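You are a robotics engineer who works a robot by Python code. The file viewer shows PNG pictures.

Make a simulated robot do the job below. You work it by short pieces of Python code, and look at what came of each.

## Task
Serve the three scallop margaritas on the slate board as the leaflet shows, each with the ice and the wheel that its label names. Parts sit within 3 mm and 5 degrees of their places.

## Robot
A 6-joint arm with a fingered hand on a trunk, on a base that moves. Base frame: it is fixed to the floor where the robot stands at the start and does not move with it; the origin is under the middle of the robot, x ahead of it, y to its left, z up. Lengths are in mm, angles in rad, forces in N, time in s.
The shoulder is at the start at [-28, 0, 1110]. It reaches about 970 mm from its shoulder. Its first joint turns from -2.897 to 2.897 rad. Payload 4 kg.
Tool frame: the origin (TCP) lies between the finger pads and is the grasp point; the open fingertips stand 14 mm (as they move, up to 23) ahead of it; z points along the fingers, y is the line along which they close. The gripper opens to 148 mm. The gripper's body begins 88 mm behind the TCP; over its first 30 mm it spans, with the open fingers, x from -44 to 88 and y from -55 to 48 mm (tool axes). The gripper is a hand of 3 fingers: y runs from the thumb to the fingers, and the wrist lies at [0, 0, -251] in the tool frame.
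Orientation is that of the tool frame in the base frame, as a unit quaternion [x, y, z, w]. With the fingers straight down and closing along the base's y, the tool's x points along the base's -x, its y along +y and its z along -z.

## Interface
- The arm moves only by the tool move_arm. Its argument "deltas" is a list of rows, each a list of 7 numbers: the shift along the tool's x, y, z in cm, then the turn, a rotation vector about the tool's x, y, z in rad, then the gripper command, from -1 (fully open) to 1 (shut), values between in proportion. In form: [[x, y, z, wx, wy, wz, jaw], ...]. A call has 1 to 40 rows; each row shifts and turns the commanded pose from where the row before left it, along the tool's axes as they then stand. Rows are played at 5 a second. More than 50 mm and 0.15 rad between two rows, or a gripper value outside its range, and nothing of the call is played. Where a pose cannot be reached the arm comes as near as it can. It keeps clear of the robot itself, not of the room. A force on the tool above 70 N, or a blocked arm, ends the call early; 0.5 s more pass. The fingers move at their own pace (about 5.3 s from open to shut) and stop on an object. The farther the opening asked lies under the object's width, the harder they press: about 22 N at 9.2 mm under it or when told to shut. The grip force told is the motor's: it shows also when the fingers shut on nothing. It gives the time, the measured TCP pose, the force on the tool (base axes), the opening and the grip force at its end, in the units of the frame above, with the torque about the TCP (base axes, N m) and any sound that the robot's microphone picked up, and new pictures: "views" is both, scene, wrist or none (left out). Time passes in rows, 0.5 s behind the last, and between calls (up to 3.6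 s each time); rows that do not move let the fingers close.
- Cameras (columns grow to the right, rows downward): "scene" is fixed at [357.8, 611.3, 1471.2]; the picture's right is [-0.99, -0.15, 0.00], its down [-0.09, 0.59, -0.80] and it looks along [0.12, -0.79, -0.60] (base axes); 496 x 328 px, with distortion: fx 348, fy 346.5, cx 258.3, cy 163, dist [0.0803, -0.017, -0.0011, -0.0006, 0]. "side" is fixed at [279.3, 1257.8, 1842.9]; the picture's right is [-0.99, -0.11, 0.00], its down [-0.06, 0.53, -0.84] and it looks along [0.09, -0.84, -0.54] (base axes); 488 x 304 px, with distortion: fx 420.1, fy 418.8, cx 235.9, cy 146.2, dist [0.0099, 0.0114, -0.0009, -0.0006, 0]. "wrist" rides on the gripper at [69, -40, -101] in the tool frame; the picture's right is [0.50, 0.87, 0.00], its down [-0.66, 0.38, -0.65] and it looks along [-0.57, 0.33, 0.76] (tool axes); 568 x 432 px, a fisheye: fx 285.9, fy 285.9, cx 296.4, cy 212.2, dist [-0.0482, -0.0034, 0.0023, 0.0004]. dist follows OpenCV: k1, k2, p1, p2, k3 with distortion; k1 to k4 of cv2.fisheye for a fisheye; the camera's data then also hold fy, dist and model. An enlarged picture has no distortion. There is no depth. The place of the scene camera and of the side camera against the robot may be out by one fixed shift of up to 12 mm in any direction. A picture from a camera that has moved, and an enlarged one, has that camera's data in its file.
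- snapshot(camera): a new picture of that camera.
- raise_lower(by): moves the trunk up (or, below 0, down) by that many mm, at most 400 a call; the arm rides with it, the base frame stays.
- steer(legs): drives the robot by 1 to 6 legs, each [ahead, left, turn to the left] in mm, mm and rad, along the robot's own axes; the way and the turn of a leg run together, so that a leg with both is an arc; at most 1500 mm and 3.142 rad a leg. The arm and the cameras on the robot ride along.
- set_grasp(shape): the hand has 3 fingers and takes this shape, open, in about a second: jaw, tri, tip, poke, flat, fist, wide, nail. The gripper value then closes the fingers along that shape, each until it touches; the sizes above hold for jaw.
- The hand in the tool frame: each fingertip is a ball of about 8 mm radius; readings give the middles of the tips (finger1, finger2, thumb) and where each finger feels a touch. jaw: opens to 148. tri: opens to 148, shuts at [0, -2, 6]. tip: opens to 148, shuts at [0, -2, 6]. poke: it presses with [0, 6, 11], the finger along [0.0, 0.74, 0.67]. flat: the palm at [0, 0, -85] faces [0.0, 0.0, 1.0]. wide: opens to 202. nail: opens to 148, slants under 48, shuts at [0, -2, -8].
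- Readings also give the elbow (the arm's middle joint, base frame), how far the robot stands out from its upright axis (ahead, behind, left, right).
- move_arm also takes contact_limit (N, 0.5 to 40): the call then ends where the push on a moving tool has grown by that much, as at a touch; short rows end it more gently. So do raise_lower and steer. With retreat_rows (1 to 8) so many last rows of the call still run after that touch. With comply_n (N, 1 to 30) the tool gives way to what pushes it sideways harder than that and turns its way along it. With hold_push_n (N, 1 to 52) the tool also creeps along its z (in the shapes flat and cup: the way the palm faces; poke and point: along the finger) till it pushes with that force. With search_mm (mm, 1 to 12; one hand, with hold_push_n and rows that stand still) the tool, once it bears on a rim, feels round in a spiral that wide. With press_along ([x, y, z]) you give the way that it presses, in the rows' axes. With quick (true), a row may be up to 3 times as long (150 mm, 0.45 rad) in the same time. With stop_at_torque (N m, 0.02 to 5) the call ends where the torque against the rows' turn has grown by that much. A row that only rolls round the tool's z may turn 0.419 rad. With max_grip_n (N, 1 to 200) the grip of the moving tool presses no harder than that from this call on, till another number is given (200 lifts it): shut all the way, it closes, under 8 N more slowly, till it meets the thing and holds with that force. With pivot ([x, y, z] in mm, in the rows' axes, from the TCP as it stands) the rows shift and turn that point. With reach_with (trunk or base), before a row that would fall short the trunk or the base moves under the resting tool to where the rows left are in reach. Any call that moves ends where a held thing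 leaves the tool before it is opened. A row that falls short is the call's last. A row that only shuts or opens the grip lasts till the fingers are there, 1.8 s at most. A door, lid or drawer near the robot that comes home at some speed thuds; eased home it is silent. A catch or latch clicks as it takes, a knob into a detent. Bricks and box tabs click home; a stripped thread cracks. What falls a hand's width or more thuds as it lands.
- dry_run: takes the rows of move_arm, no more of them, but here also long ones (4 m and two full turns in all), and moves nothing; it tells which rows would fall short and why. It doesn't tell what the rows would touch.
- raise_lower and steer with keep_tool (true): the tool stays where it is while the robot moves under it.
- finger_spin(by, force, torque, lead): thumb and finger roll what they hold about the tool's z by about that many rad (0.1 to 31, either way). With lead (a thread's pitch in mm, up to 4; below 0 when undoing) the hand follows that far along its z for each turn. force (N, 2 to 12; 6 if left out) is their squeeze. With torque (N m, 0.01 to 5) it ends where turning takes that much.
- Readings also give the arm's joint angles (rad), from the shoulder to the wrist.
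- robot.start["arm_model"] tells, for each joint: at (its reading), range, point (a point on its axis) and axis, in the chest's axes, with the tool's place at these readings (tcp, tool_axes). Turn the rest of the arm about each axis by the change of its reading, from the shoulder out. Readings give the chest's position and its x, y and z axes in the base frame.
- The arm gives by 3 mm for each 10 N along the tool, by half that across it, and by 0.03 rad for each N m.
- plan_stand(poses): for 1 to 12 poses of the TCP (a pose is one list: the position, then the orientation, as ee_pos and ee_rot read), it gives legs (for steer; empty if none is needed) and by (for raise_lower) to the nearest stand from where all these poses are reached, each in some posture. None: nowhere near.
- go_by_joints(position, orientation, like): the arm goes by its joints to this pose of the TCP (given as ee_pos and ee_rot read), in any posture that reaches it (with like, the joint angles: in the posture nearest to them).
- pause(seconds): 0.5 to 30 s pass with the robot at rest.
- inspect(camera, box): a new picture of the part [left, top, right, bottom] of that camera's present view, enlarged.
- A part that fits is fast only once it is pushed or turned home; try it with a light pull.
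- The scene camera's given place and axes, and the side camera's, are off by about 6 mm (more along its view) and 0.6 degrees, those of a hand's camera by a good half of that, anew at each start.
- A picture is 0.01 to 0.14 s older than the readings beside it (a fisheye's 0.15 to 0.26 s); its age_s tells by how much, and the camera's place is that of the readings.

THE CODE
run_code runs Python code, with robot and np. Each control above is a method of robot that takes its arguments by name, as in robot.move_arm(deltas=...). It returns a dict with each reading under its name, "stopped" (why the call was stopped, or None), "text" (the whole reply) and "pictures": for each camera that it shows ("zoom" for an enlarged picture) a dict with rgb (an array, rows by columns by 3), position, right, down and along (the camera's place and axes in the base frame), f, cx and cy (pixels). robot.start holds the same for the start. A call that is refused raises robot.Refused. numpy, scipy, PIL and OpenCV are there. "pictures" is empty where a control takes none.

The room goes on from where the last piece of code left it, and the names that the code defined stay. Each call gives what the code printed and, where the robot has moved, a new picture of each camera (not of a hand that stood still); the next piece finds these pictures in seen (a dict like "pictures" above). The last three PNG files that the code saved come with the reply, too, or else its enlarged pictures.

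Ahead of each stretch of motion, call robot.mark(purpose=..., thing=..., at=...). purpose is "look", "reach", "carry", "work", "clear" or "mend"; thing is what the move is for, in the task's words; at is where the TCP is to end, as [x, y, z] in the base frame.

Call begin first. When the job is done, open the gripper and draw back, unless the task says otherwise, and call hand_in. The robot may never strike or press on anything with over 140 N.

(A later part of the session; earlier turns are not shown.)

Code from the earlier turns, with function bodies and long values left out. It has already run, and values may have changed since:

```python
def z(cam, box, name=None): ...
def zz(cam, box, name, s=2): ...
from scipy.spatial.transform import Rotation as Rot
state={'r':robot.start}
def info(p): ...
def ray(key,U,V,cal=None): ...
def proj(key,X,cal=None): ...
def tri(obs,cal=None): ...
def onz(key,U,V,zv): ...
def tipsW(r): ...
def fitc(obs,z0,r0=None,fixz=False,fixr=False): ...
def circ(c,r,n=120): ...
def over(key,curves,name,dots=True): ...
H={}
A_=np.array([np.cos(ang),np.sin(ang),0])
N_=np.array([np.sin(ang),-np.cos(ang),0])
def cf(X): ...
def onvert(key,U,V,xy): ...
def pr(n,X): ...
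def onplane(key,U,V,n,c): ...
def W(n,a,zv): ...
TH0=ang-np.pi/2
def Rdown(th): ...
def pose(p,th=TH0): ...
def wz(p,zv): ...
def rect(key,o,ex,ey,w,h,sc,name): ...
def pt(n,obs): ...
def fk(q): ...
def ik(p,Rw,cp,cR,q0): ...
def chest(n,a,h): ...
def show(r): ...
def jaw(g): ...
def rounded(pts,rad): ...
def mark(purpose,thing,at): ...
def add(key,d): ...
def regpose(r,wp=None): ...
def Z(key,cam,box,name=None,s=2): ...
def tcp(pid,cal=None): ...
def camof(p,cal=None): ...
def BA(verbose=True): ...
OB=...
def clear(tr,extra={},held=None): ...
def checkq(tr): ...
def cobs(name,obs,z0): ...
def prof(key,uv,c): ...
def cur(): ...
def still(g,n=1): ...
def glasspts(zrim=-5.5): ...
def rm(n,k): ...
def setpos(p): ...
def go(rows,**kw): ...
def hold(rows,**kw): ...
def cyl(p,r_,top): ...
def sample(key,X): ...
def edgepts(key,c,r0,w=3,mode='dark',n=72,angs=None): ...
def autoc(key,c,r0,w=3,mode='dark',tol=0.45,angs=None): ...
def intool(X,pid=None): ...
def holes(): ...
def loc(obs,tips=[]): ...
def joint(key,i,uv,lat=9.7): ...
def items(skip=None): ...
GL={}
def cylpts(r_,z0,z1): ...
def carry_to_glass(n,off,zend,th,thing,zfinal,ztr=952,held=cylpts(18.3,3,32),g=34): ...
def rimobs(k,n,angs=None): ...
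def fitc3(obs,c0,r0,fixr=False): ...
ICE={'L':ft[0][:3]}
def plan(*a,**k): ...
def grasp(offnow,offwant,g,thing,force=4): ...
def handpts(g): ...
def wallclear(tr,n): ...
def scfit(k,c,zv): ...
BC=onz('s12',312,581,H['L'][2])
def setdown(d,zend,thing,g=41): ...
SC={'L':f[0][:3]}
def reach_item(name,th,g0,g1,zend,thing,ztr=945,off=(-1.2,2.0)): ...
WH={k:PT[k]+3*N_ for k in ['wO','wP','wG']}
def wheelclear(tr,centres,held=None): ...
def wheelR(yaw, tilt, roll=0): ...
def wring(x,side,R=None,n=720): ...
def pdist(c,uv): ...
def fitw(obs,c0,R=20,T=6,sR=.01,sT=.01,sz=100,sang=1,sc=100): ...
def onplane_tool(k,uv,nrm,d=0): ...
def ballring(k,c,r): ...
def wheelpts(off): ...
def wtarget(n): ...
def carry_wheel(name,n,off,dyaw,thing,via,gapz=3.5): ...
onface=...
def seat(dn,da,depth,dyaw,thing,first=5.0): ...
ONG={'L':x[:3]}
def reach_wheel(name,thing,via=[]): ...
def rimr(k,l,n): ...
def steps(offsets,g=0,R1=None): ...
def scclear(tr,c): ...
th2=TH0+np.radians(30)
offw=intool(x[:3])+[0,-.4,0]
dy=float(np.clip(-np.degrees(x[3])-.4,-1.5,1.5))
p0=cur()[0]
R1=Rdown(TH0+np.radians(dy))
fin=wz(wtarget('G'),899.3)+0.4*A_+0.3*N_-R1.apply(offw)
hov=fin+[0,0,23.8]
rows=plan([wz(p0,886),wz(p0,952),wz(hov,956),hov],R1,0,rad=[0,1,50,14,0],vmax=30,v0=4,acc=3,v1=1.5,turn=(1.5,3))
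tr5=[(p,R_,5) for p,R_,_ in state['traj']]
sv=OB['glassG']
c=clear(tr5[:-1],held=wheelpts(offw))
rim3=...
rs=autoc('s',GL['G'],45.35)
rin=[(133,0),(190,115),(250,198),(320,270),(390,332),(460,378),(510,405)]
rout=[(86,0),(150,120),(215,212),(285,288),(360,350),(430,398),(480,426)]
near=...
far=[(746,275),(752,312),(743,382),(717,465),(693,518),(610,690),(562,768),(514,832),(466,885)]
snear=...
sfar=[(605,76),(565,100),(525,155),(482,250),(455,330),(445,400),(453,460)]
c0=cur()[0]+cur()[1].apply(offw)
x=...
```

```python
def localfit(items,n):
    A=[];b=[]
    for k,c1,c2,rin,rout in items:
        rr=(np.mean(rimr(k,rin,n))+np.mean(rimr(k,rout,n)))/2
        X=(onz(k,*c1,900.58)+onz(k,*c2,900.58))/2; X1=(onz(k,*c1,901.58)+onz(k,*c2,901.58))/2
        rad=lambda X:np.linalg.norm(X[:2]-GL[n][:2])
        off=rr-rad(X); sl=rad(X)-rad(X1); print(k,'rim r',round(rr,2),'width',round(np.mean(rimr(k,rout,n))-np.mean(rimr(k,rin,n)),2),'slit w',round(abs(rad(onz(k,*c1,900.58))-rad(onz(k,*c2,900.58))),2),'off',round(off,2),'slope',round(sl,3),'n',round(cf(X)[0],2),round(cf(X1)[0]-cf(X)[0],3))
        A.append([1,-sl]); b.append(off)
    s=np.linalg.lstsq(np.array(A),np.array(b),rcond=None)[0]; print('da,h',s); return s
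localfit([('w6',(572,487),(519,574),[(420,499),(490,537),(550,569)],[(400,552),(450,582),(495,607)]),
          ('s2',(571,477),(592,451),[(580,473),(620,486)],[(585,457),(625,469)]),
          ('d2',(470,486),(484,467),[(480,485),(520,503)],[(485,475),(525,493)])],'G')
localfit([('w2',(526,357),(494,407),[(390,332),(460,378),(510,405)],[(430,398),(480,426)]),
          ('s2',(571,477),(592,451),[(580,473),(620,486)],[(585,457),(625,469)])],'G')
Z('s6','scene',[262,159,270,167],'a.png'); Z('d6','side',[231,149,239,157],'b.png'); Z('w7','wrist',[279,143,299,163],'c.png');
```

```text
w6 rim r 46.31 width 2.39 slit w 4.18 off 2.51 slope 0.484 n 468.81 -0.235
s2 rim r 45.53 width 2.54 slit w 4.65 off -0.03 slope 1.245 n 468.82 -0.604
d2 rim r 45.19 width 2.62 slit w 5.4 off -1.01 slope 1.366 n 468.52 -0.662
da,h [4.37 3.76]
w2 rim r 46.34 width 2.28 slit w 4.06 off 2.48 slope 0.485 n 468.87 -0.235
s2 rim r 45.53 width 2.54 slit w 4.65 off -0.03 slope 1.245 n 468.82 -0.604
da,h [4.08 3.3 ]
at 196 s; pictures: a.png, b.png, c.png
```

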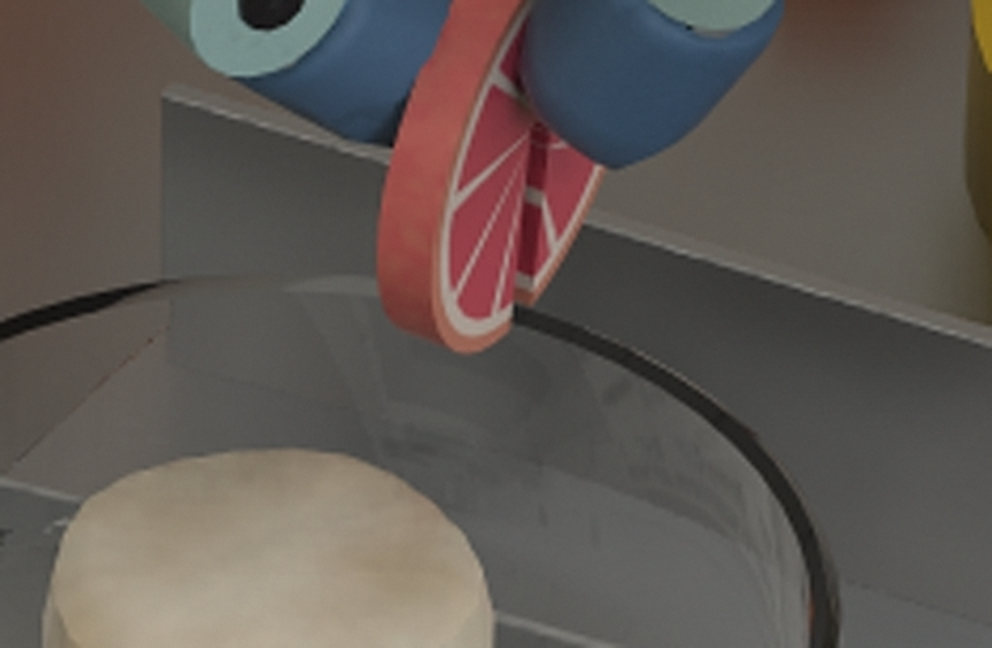

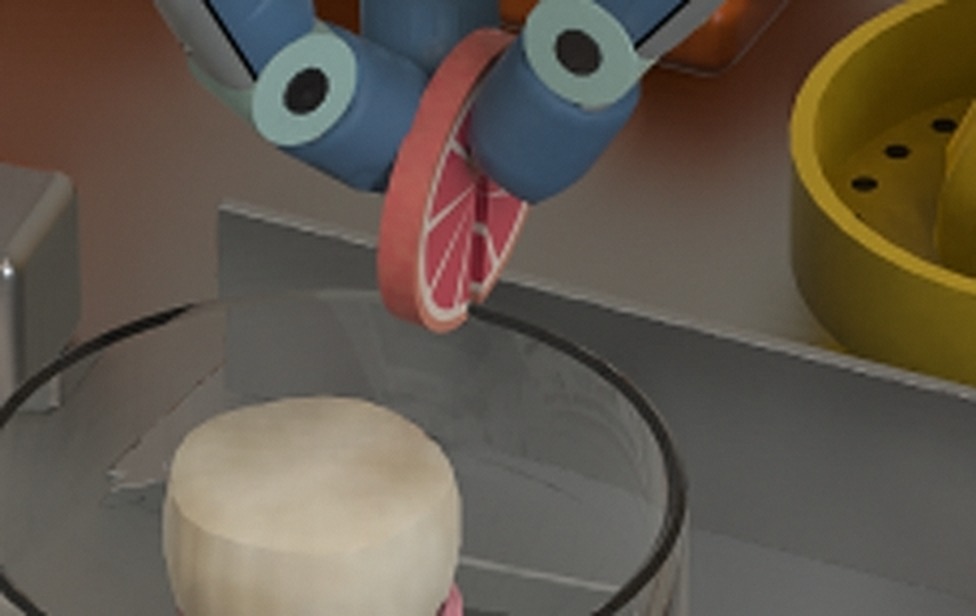

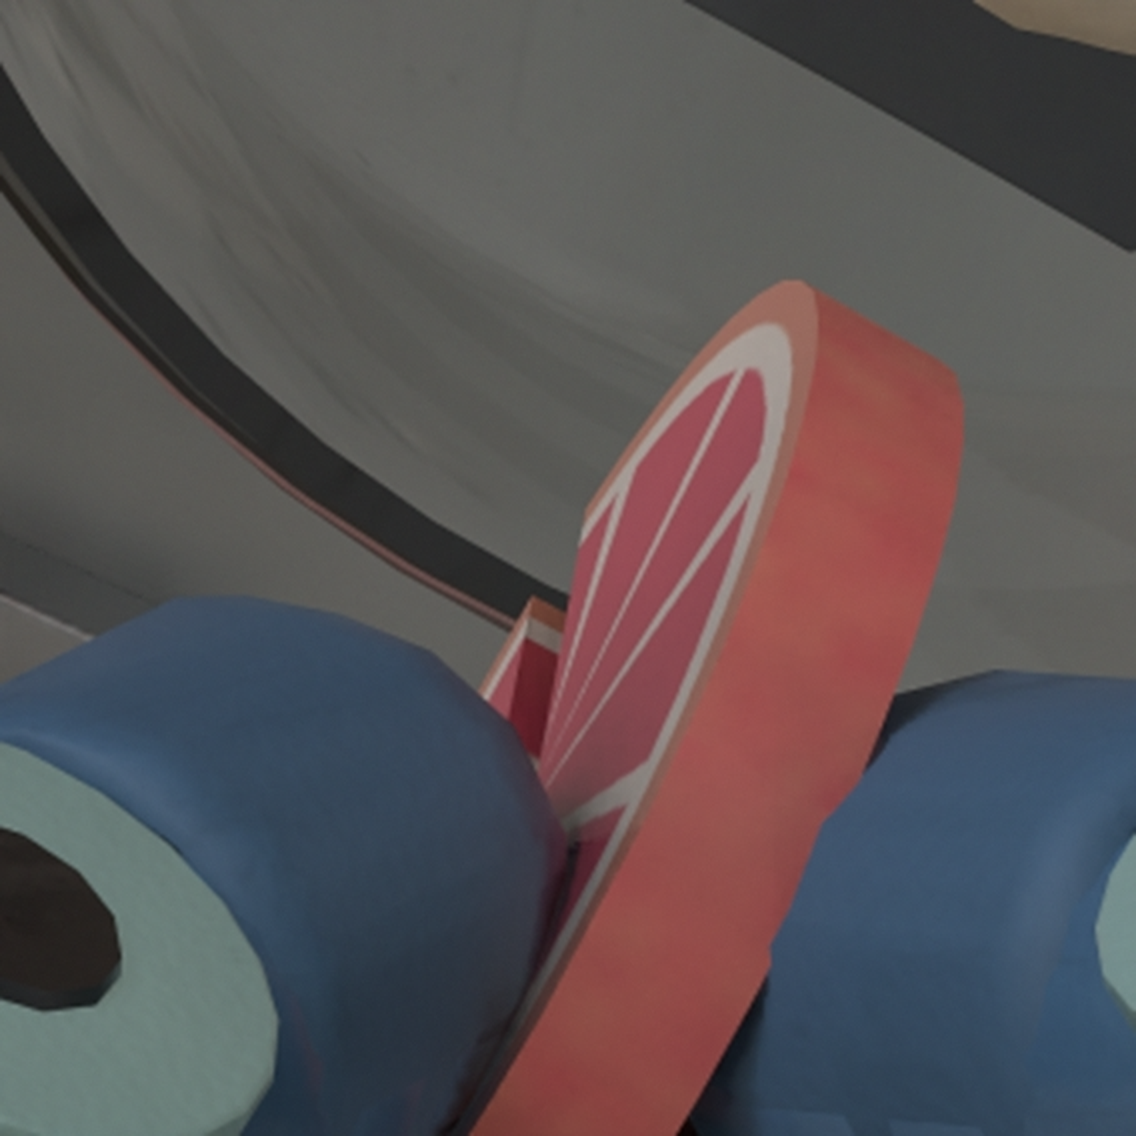

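```python
rows=steps([(-0.3,-2.0,-0.6),(-0.55,-3.5,-1.6),(-0.6,-4.05,-2.2)],R1=Rot.from_rotvec([0,0,np.radians(0.8)])*cur()[1])
r=go(rows+still(0,2))
Z('w6','wrist',[265,130,315,180],'a.png'); Z('s2','scene',[253,147,275,169],'b.png'); Z('d2','side',[224,136,246,158],'c.png');
```

```text
t 196.6 stopped None | pos [442.5, -153.7, 940.2] cf [468.43   2.58 940.2 ] yaw-TH0 -0.64 tilt [0.06 0.32]
  F [0.3, 1.2, 0.2] M [0.0, 0.03, 0.02] gap 5.8 grip 4.0 tips [[6.6, 5.9, 5.5], [-6.7, 6.6, 5.9], [-0.3, -11.8, 7.0]]
  q [0.044, 0.129, 0.0, 2.288, 0.021, 0.578, 0.286] {'mean force': [-0.57, 0.21, 0.17], 'touch': [[5.8, 0.1, 5.9], [-6.7, 0.9, 4.7], [0.5, -6.6, 6.2]], "joints allow a turn about the tool's z of": [2.618, -3.316]}
  reading - aim [-1.96  0.28  1.07]
at 197 s; pictures: scene, wrist, side, a.png, b.png, c.png
```

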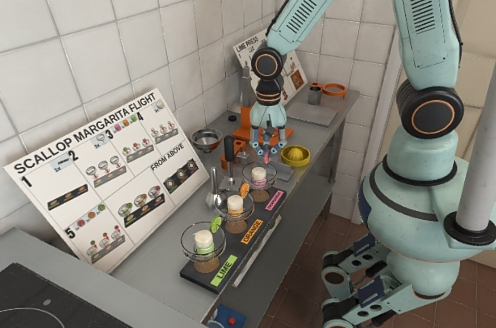

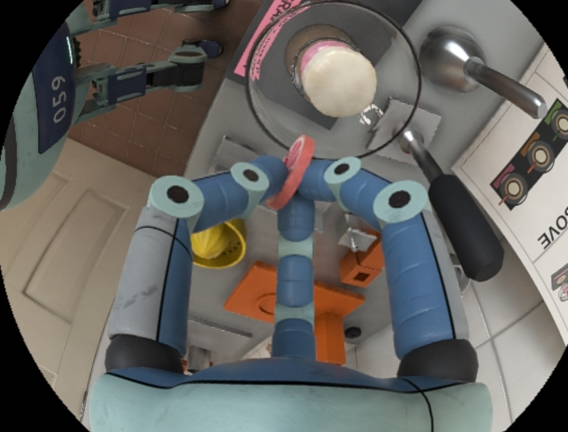

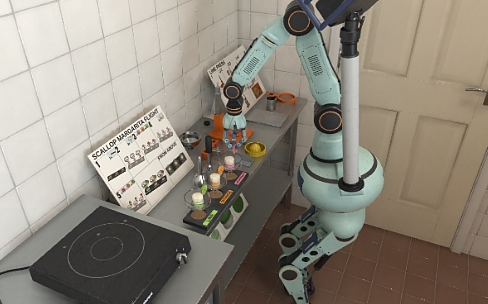

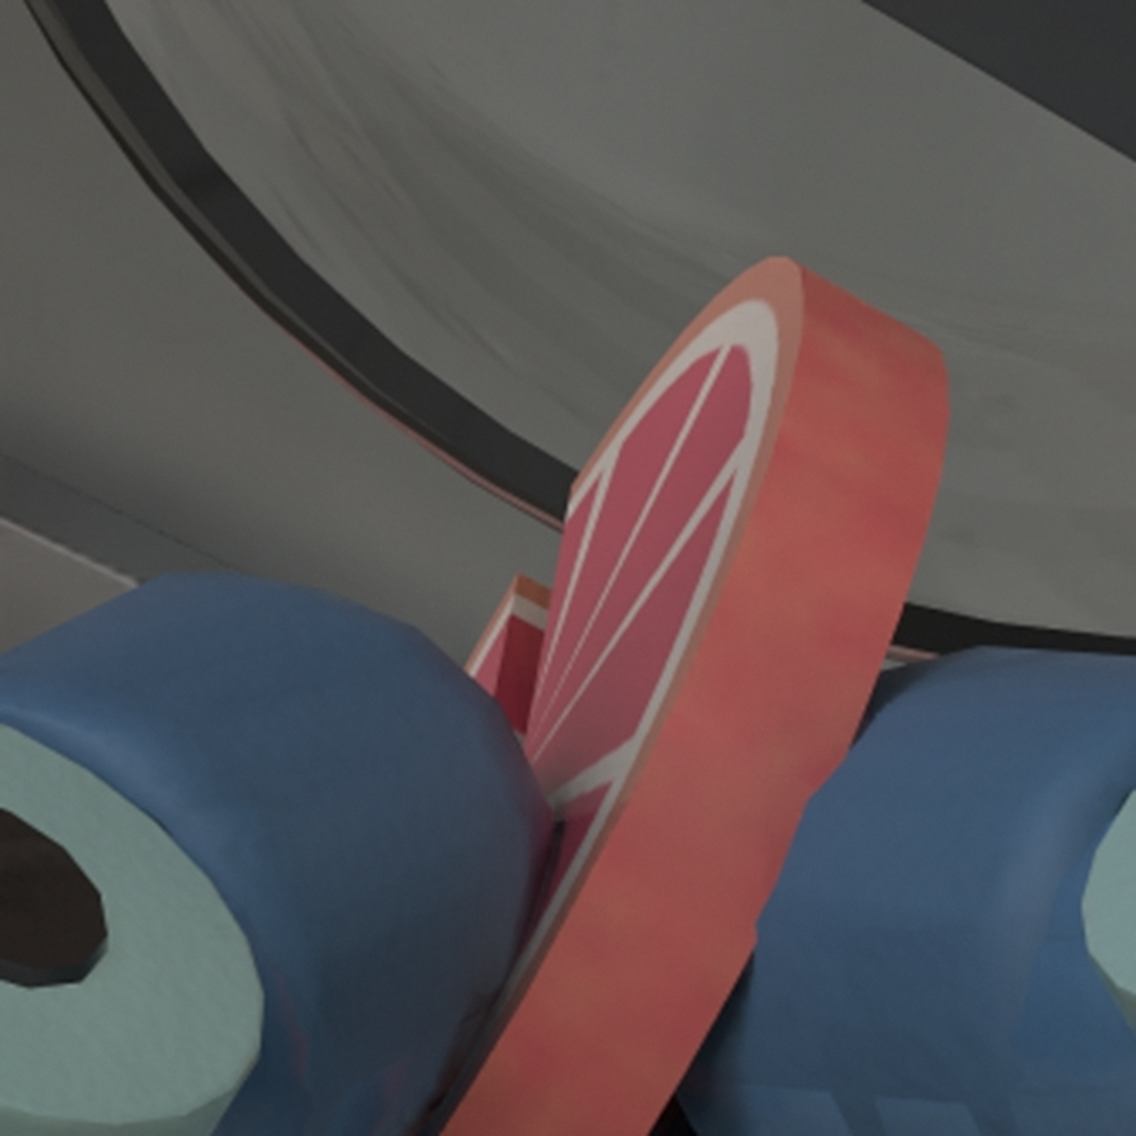

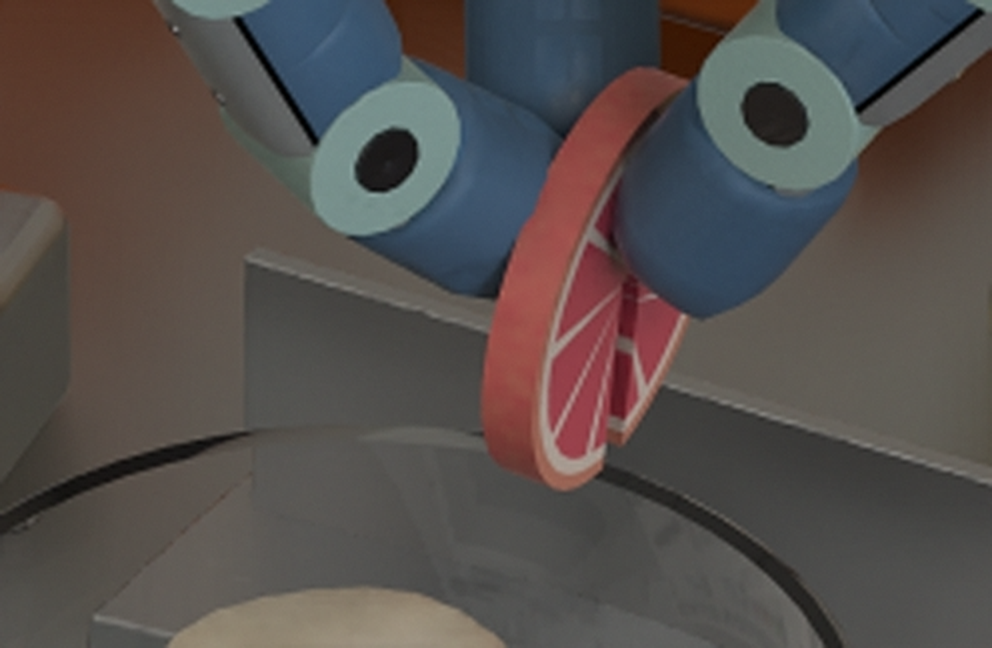

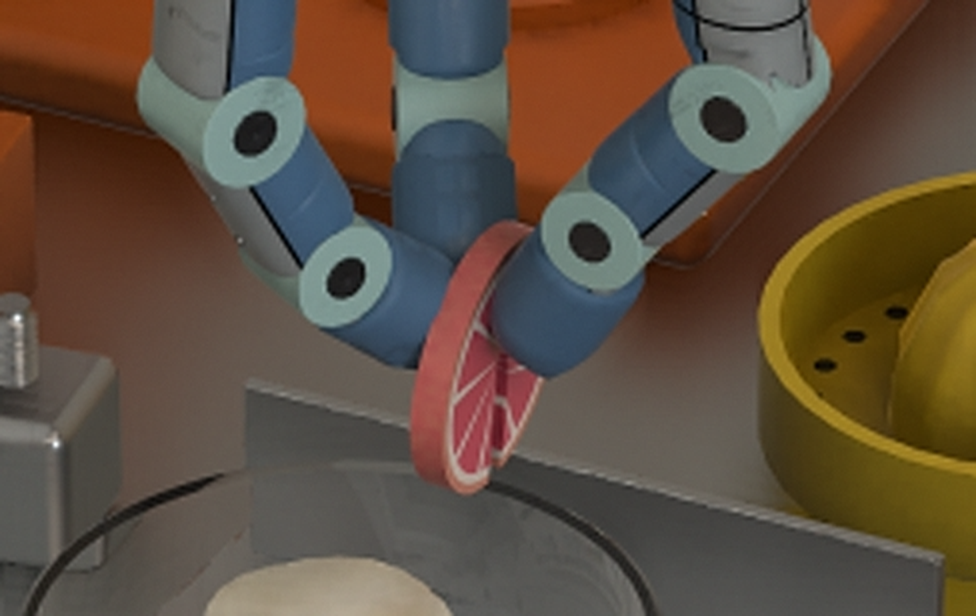

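```python
it=[('w6',(572,487),(519,574),[(440,385),(510,432),(578,470),(908,602),(960,613)],[(440,458),(500,499),(560,534),(895,653),(930,660)]),
    ('s2',(605,468),(626,443),[(580,473),(620,486)],[(585,457),(625,469)]),
    ('d2',(491,481),(505,463),[(480,485),(520,503)],[(485,475),(525,493)])]
localfit(it,'G'); localfit(it[:2],'G')
print(rimr('w6',it[0][3],'G'),rimr('w6',it[0][4],'G'))
```

```text
w6 rim r 45.42 width 2.36 slit w 4.11 off -1.4 slope 0.477 n 467.69 -0.238
s2 rim r 45.53 width 2.54 slit w 4.52 off -2.78 slope 1.221 n 466.61 -0.6
d2 rim r 45.19 width 2.62 slit w 5.16 off -3.43 slope 1.336 n 466.26 -0.659
da,h [-0.32  2.19]
w6 rim r 45.42 width 2.36 slit w 4.11 off -1.4 slope 0.477 n 467.69 -0.238
s2 rim r 45.53 width 2.54 slit w 4.52 off -2.78 slope 1.221 n 466.61 -0.6
da,h [-0.51  1.86]
[44.1, 44.1, 44.05, 44.45, 44.49] [46.45, 46.58, 46.65, 46.66, 46.66]
at 197 s; pictures: none, as the robot has not moved
```

```python
zs=np.cumsum([0.5,0.6,0.6,0.6,0.8,1.3,2.4,3.4,3.6,3.5,2.6,1.6,0.8]); print(zs[-1])
rows=steps([(1.0*min(1,zv/12),0.6,-zv) for zv in zs])
mark('carry','grapefruit wheel',state['traj'][-1][0]); r=go(rows+still(0,1),contact_limit=1.3)
Z('w2','wrist',[235,115,355,235],'c.png'); Z('w3','wrist',[190,0,445,200],'a.png'); Z('s','scene',[236,150,286,197],'b.png')
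print(fitc({'s':autoc('s',GL['G'],45.35)},900.58,45.35,fixz=True),GL['G'])
```

```text
22.300000000000004
t 199.6 stopped None | pos [443.5, -153.7, 917.3] cf [469.37   2.91 917.3 ] yaw-TH0 -0.64 tilt [0.06 0.32]
  F [-0.2, 0.3, 0.7] M [0.04, 0.02, 0.01] gap 5.8 grip 4.0 tips [[6.6, 5.9, 5.5], [-6.7, 6.6, 5.9], [-0.3, -11.8, 7.0]]
  q [0.044, 0.187, 0.0, 2.299, 0.023, 0.511, 0.283] {'touch': [[6.5, 0.2, 6.4], [-6.1, 1.2, 5.2], [0.0, -6.1, 5.6]], "joints allow a turn about the tool's z of": [2.618, -3.316]}
  reading - aim [-2.1   0.05  0.47]
(array([ 458.04, -110.35,  900.58,   45.25]), 0.19) [ 457.9  -110.3   900.58]
at 200 s; pictures: scene, wrist, side, c.png, a.png, b.png
```

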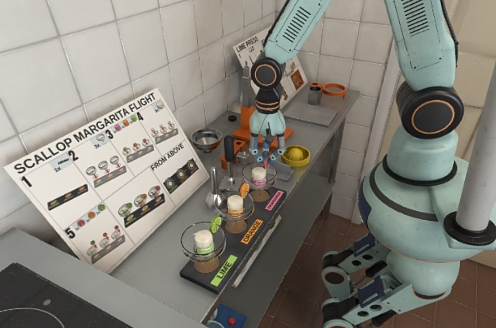

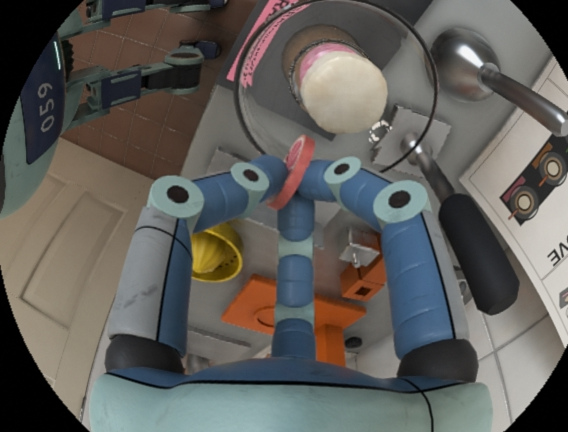

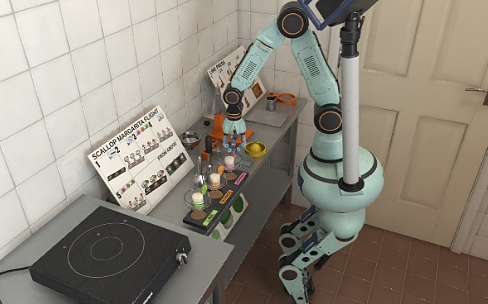

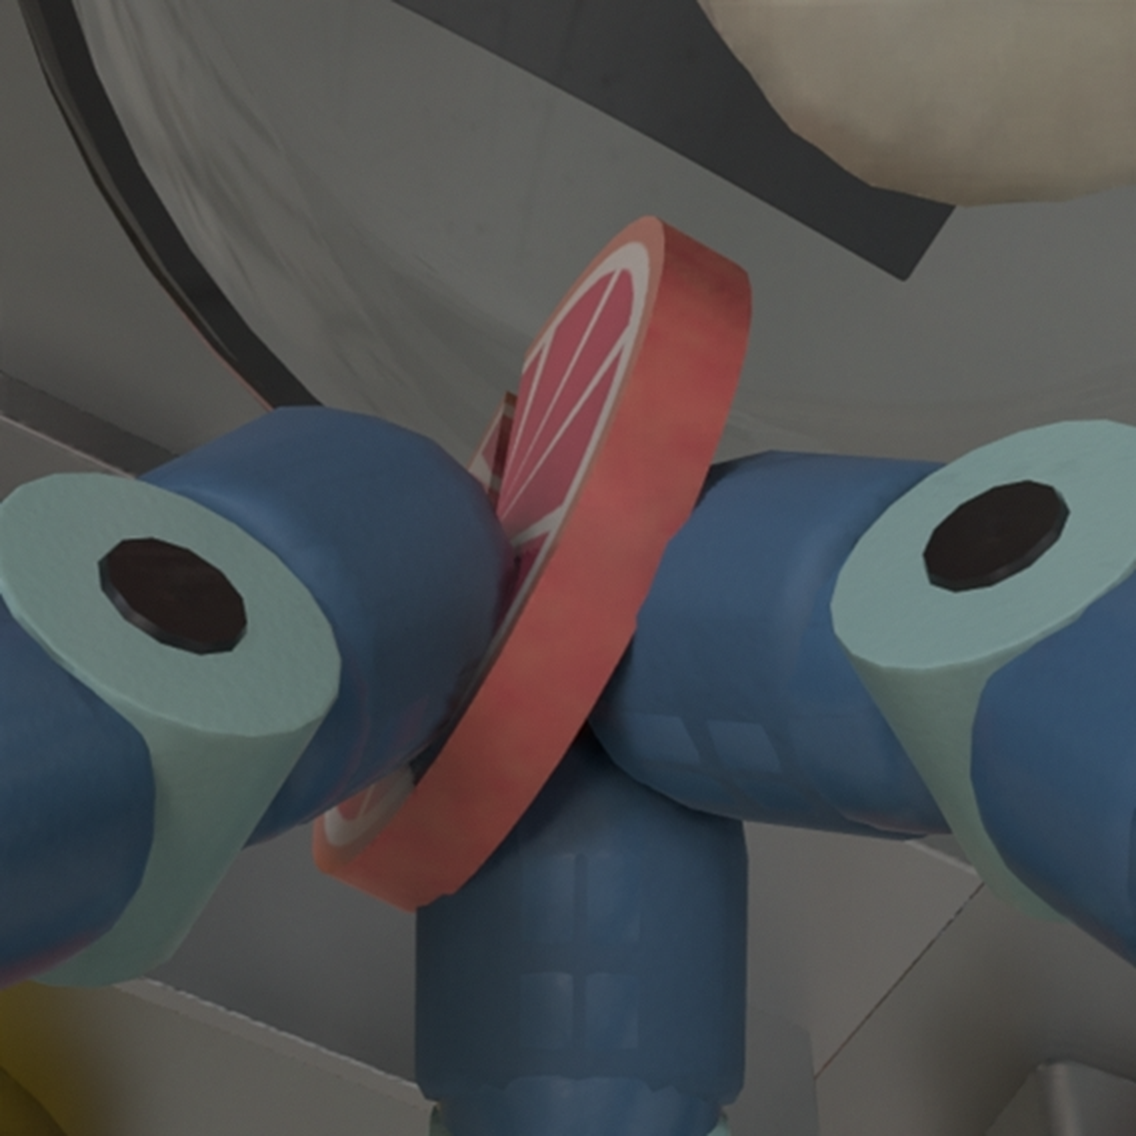

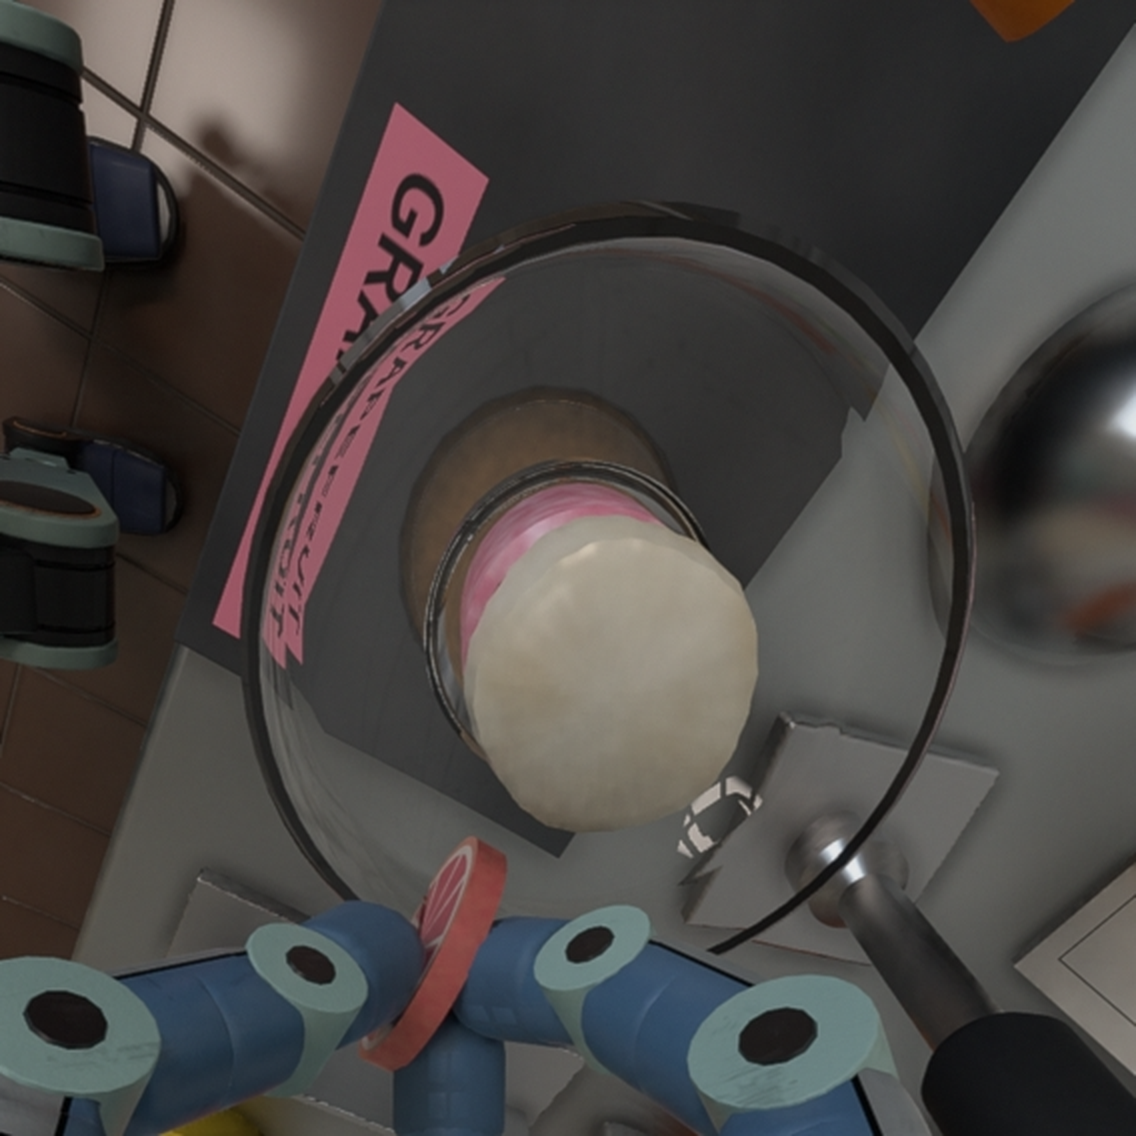

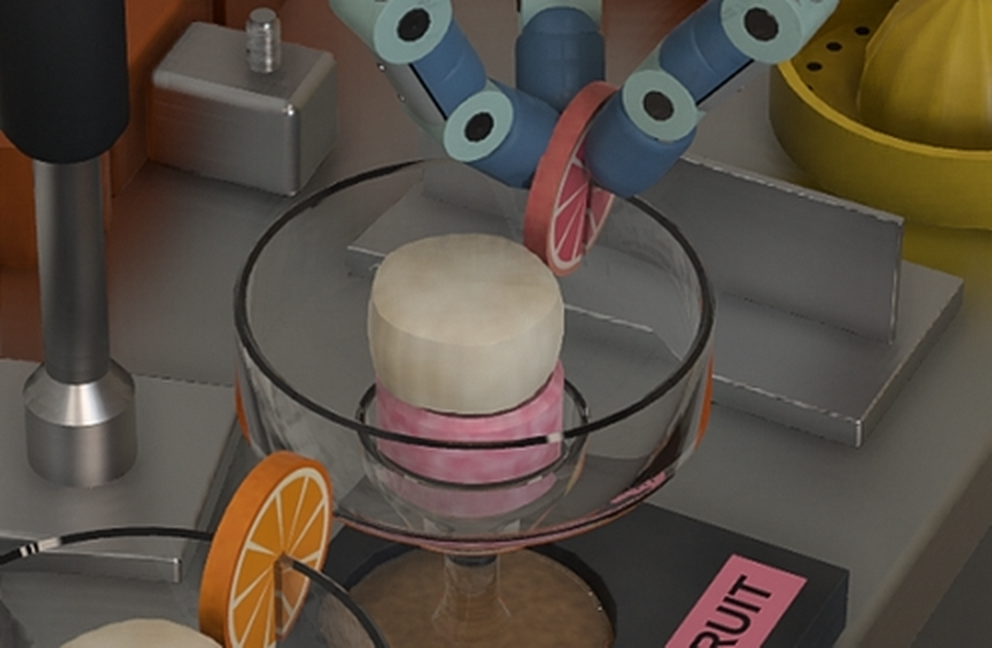

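```python
loc([('w3','G3',(396,101)),('w3','G4',(489,180)),('w3','G2',(212,623)),('w3','rackA',(199,880))]); print(cf(cur()[0]))
x=fitw([('w2',-1,near),('w2',1,far)],cur()[0]+cur()[1].apply(offw),R=19.9,T=5.38,sz=.4); print(cf(wtarget('G')))
assert abs(cf(x[:3])[0]-468.7)<1.3 and abs(x[2]-899.3)<1.8
mark('clear','grapefruit wheel',cur()[0]); r=hold(still(25,2))
Z('w2','wrist',[235,115,355,235],'a.png'); Z('w3','wrist',[190,0,445,200]); Z('wi','wrist',[280,25,400,145],'b.png'); Z('si','scene',[244,155,278,191],'c.png');
```

```text
loc [ 444.61 -154.39  916.94] d [ 1.11 -0.69 -0.36] [-0.   -0.    0.08] res [-0.28  0.66 -0.39 -1.96  0.43  0.49  0.3  -0.02]
[470.65   2.63 916.94]
wheel cf [469.18   1.56 899.17] yaw,tilt [-0.4  -2.64] R,T [19.9   5.37] rms 1.79 sd [0.07 0.2  0.36] [0.19 0.19] tool [-1.18 -1.44 17.77]
[468.48   3.43 898.4 ]
t 200.8 stopped None | pos [443.5, -153.7, 917.2] cf [469.37   2.91 917.2 ] yaw-TH0 -0.64 tilt [0.06 0.32]
  F [-0.6, -0.1, 0.4] M [-0.02, 0.03, -0.02] gap 25.3 grip 0.2 tips [[18.2, 10.4, 5.5], [-17.8, 10.3, 5.7], [-0.1, -20.9, 6.3]]
  q [0.044, 0.187, 0.0, 2.299, 0.023, 0.511, 0.283] {'mean force': [-0.02, -0.28, 0.2], "joints allow a turn about the tool's z of": [2.618, -3.316]}
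at 201 s; pictures: scene, wrist, side, a.png, b.png, c.png
```

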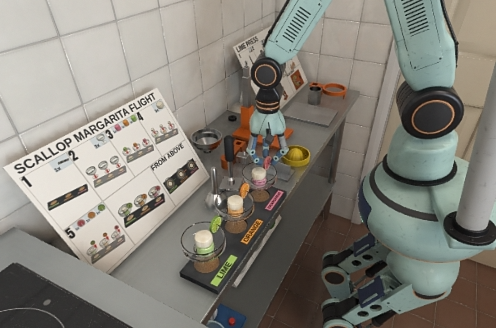

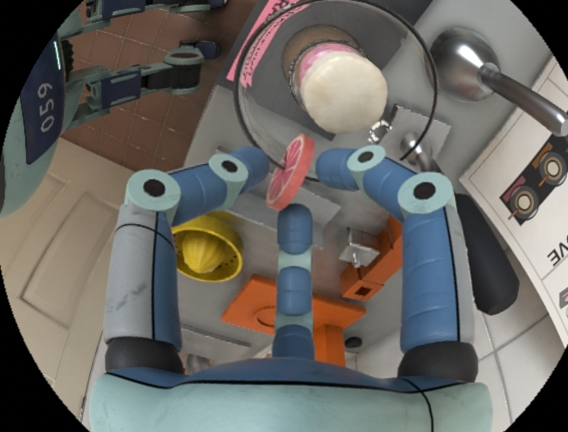

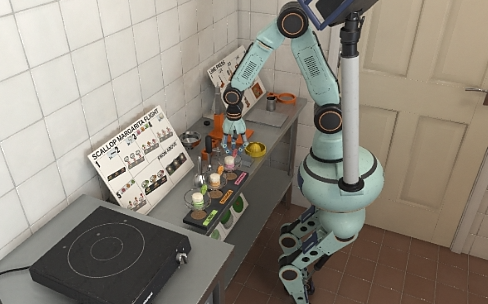

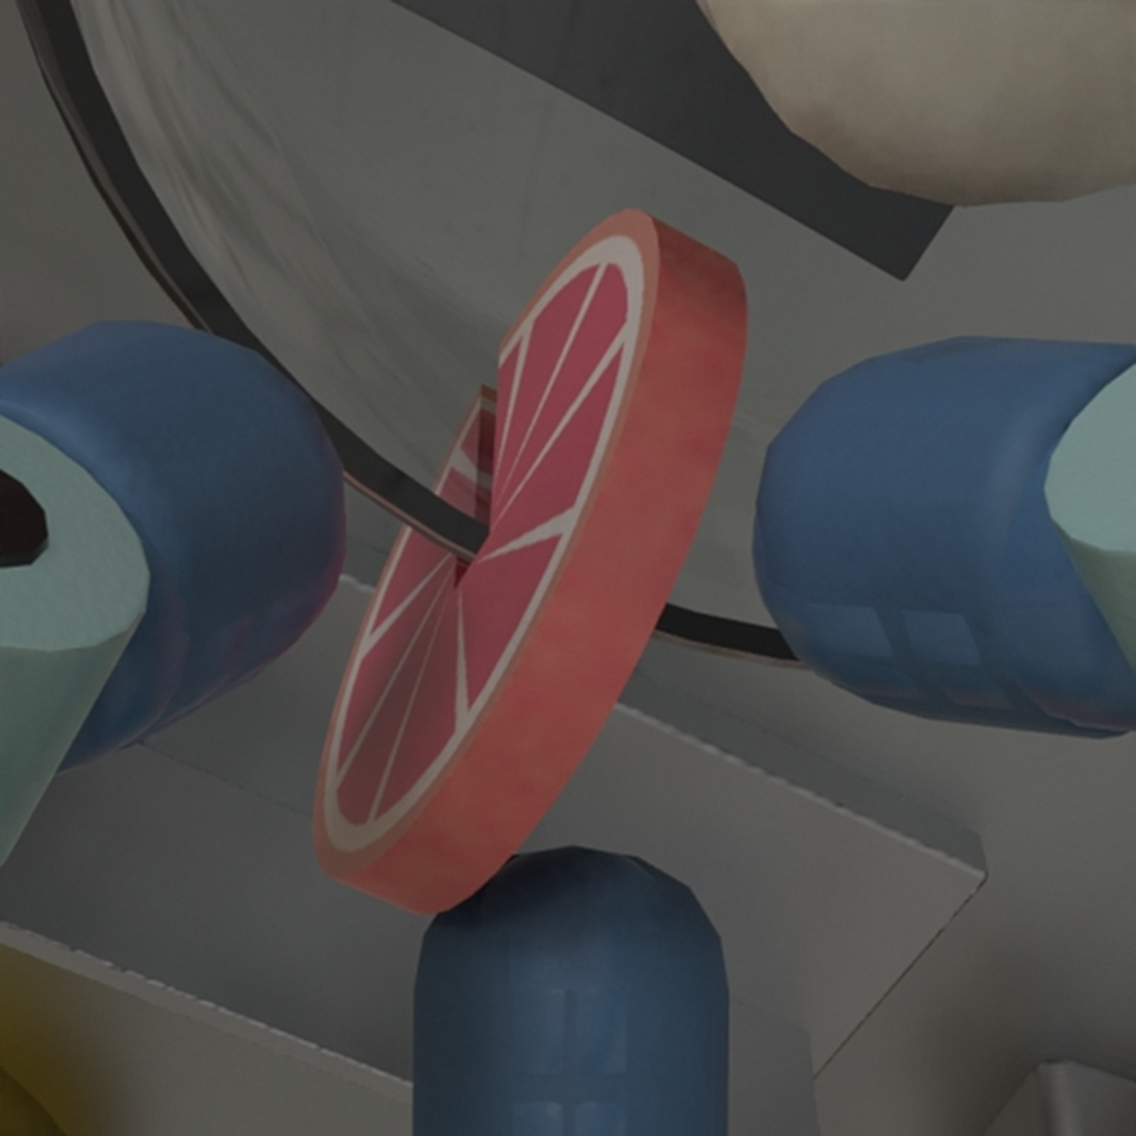

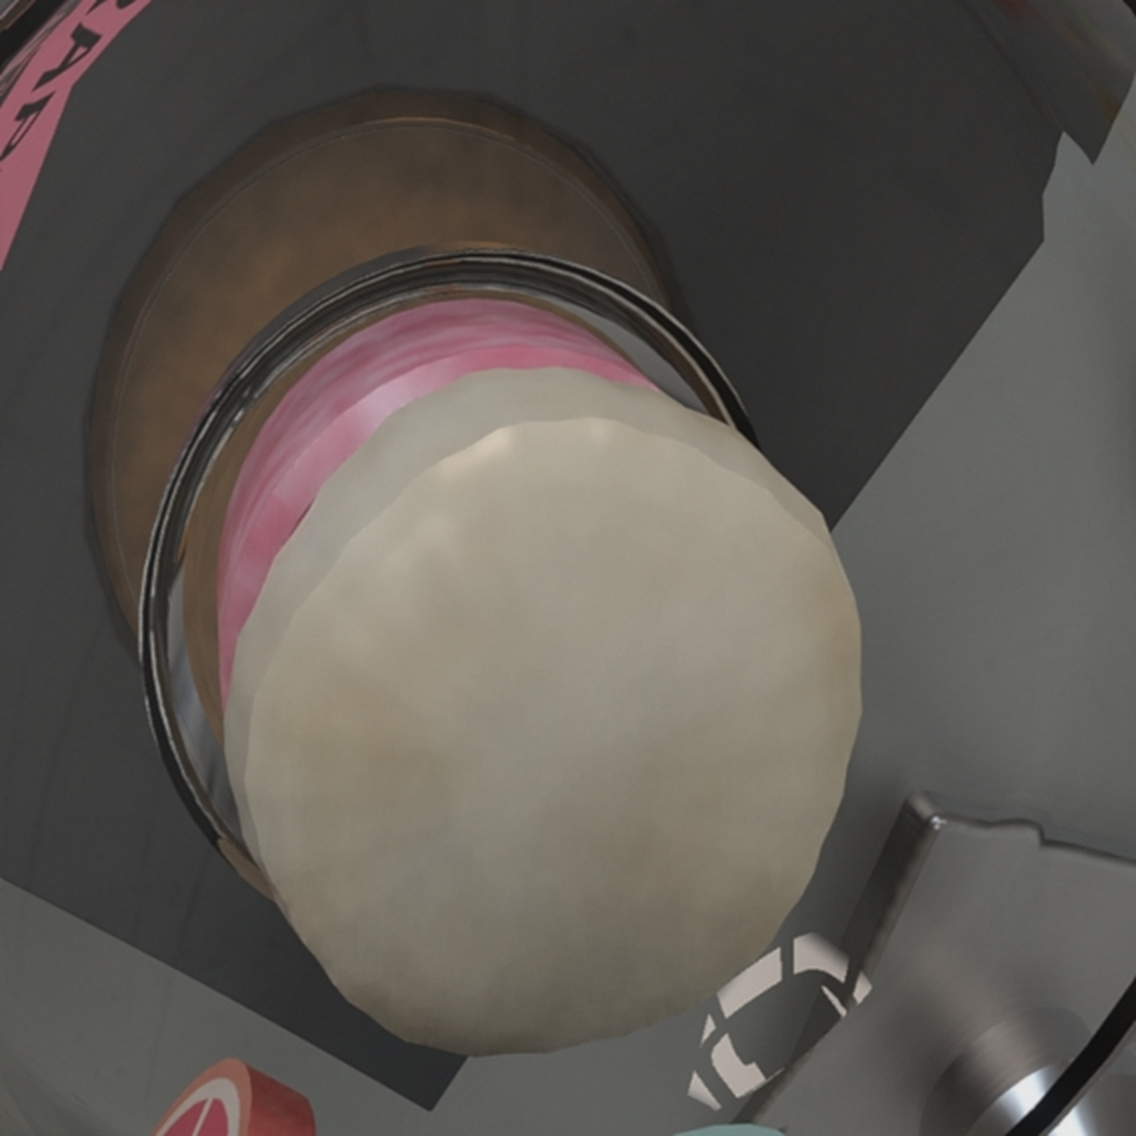

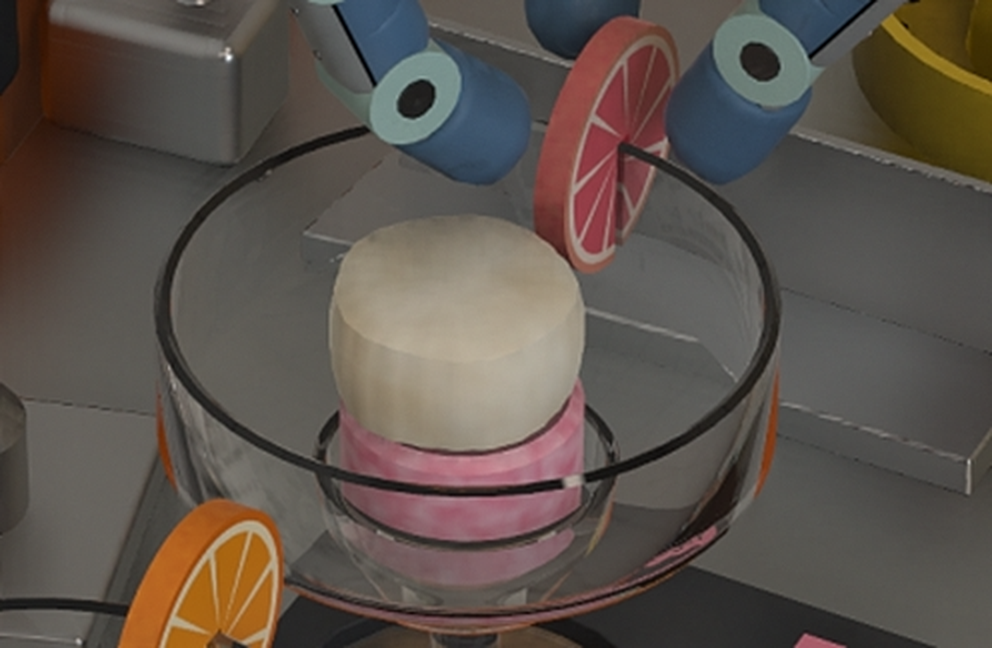

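```python
loc([('w3','G3',(396,101)),('w3','G4',(489,180)),('w3','G2',(212,623)),('w3','rackA',(199,880))])
rim3=[(680,228),(800,266),(885,340),(940,435),(962,545),(948,665),(905,775),(840,862),(720,948),(340,895),(287,812),(255,700),(258,570)]
print('rim w',fitc({'w3':rim3},900.58,45.25,fixz=True),'rim s',fitc({'si':autoc('si',GL['G'],45.35)},900.58,45.3,fixz=True))
nr=[(634,208),(654,222),(660,268),(650,346),(628,424),(601,494),(570,563),(534,633),(496,697),(453,765),(405,829),(365,867),(334,878),(313,846),(318,772),(340,686),(500,344),(540,283),(590,232)]
fr=[(739,268),(747,308),(742,382),(721,468),(691,553),(656,631),(618,701),(575,771),(527,839),(477,892),(443,914)]
x=fitw([('w2',-1,nr),('w2',1,fr)],wz(wtarget('G'),899.4),R=19.9,T=5.38,sz=.5); ONG['G']=x[:3]
print('slit',onface('w2',(500,344),x),onface('w2',(489,535),x),onface('w2',(457,589),x))
iw=[(222,680),(235,580),(277,490),(335,422),(400,376),(470,352),(540,348),(605,363),(655,390)]
isc=[(340,412),(360,452),(405,472),(460,481),(515,472),(560,445),(583,405)]
print('ice',fitc({'wi':iw,'si':isc},882.3,18.4),fitc({'wi':iw},882.3,18.4,fixz=True,fixr=True),fitc({'si':isc},882.3,18.4,fixz=True,fixr=True))
sw=[(245,780),(257,690),(292,610),(350,540),(424,472),(505,427),(595,418),(680,440),(762,488),(825,530),(858,620),(862,705),(845,790),(815,870),(772,945),(715,1000),(635,1035),(550,1052),(480,1055),(410,1042),(348,1002),(300,935),(262,862)]
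ss=[(333,295),(345,255),(375,230),(420,217),(475,214),(520,226),(555,252),(577,290),(560,325),(520,347),(470,360),(420,357),(375,342),(345,320)]
print('scallop',fitc({'wi':sw,'si':ss},903.6,18),fitc3({'wi':sw,'si':ss},[458,-110,903.6],18),fitc({'wi':sw},903.6,18,fixz=True),fitc({'si':ss},903.6,18,fixz=True)); print(H['G'])
```

```text
loc [ 444.58 -154.41  916.94] d [ 1.08 -0.71 -0.26] [ 0.   -0.01  0.08] res [-0.25  0.63 -0.36 -2.    0.46  0.48  0.34 -0.01]
rim w (array([ 458.07, -111.26,  900.58,   45.41]), 0.21) rim s (array([ 457.89, -110.21,  900.58,   45.32]), 0.21)
wheel cf [468.58   2.02 899.74] yaw,tilt [-0.21  0.02] R,T [19.9   5.38] rms 0.83 sd [0.04 0.18 0.3 ] [0.13 0.14] tool [-0.71 -2.02 17.2 ]
slit [  2.09  -2.69 -19.78] [ 1.95 -2.69  1.85] [-1.68 -2.69  2.31]
ice (array([ 458.87, -109.7 ,  881.23,   18.41]), 0.19) (array([ 458.69, -109.61,  882.3 ,   18.4 ]), 0.04) (array([ 458.76, -108.39,  882.3 ,   18.4 ]), 0.25)
scallop (array([ 459.95, -109.92,  903.15,   18.1 ]), 0.3) (array([ 459.95, -109.98,  903.09,   18.16]), array([-0.6 , -0.69]), 0.28) (array([ 459.9 , -109.83,  903.6 ,   18.12]), 0.28) (array([ 459.79, -109.29,  903.6 ,   17.94]), 0.23)
[ 457.21 -109.47  819.11]
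at 201 s; pictures: none, as the robot has not moved
```

```python
ICE['G']=np.array([458.75,-109.0,884.3]); SC['G']=np.array([459.85,-109.5,903.6]); want=W(468.3,49.3,903.6)
p0=cur()[0]+[0,0.7,0]; setpos(p0); ONG['G']=ONG['G']+[0,0.7,0]
tgt=wz(want*.7+SC['G']*.3,918)
rows=plan([wz(p0,934),wz(tgt,934),tgt],th2,25,44,rad=[0,12,12,0],vmax=14,v0=4,acc=3,v1=2,turn=(0.8,2.3),grip=(0.4,1.8))
sv=OB.pop('glassG'); c=clear(state['traj']+[(wz(tgt,906),Rdown(th2),44)]); OB['glassG']=sv
low=[(wz(tgt,907),Rdown(th2),44)]
print(c,wheelclear(state['traj'],ONG),scclear(state['traj'],SC['G']),wheelclear(low,ONG),wallclear(low,'G'),scclear(low,SC['G'])); checkq(state['traj'])
assert min(c.values())>10
mark('mend','scallop on the grapefruit ice',wz(tgt,907)); r=go(rows+still(44,2))
Z('w','wrist',[160,30,430,290],'a.png'); Z('s','scene',[236,150,286,197],'b.png');
```

```text
{'glassO': 29.0, 'lever': 30.6, 'ram': 80.3, 'rambase': 82.5, 'block': 129.1} {'L': 137.0, 'O': 18.9, 'G': 1.6} 4.2 {'L': 133.4, 'O': 13.5, 'G': 17.0} 0.6 1.6
qmin [-0.09  0.15  0.    2.24 -0.02  0.53 -0.08] qmax [0.04 0.21 0.   2.29 0.01 0.58 0.3 ] maxstep [0.03 0.02 0.   0.01 0.01 0.02 0.1 ]
t 203.1 stopped None | pos [457.6, -108.6, 918.0] cf [467.63  50.13 918.  ] yaw-TH0 29.61 tilt [0. 0.]
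  F [0.1, -0.1, 0.1] M [-0.02, 0.02, -0.03] gap 43.4 grip 0.1 tips [[25.2, 15.6, 6.0], [-26.5, 14.9, 6.5], [0.0, -30.4, 6.3]]
  q [-0.086, 0.211, 0.0, 2.253, -0.024, 0.532, -0.073] {'mean force': [0.05, -0.29, -0.75], "joints allow a turn about the tool's z of": [2.967, -2.793]}
  reading - aim [-0.92  0.98  0.  ]
at 203 s; pictures: scene, wrist, side, a.png, b.png
```

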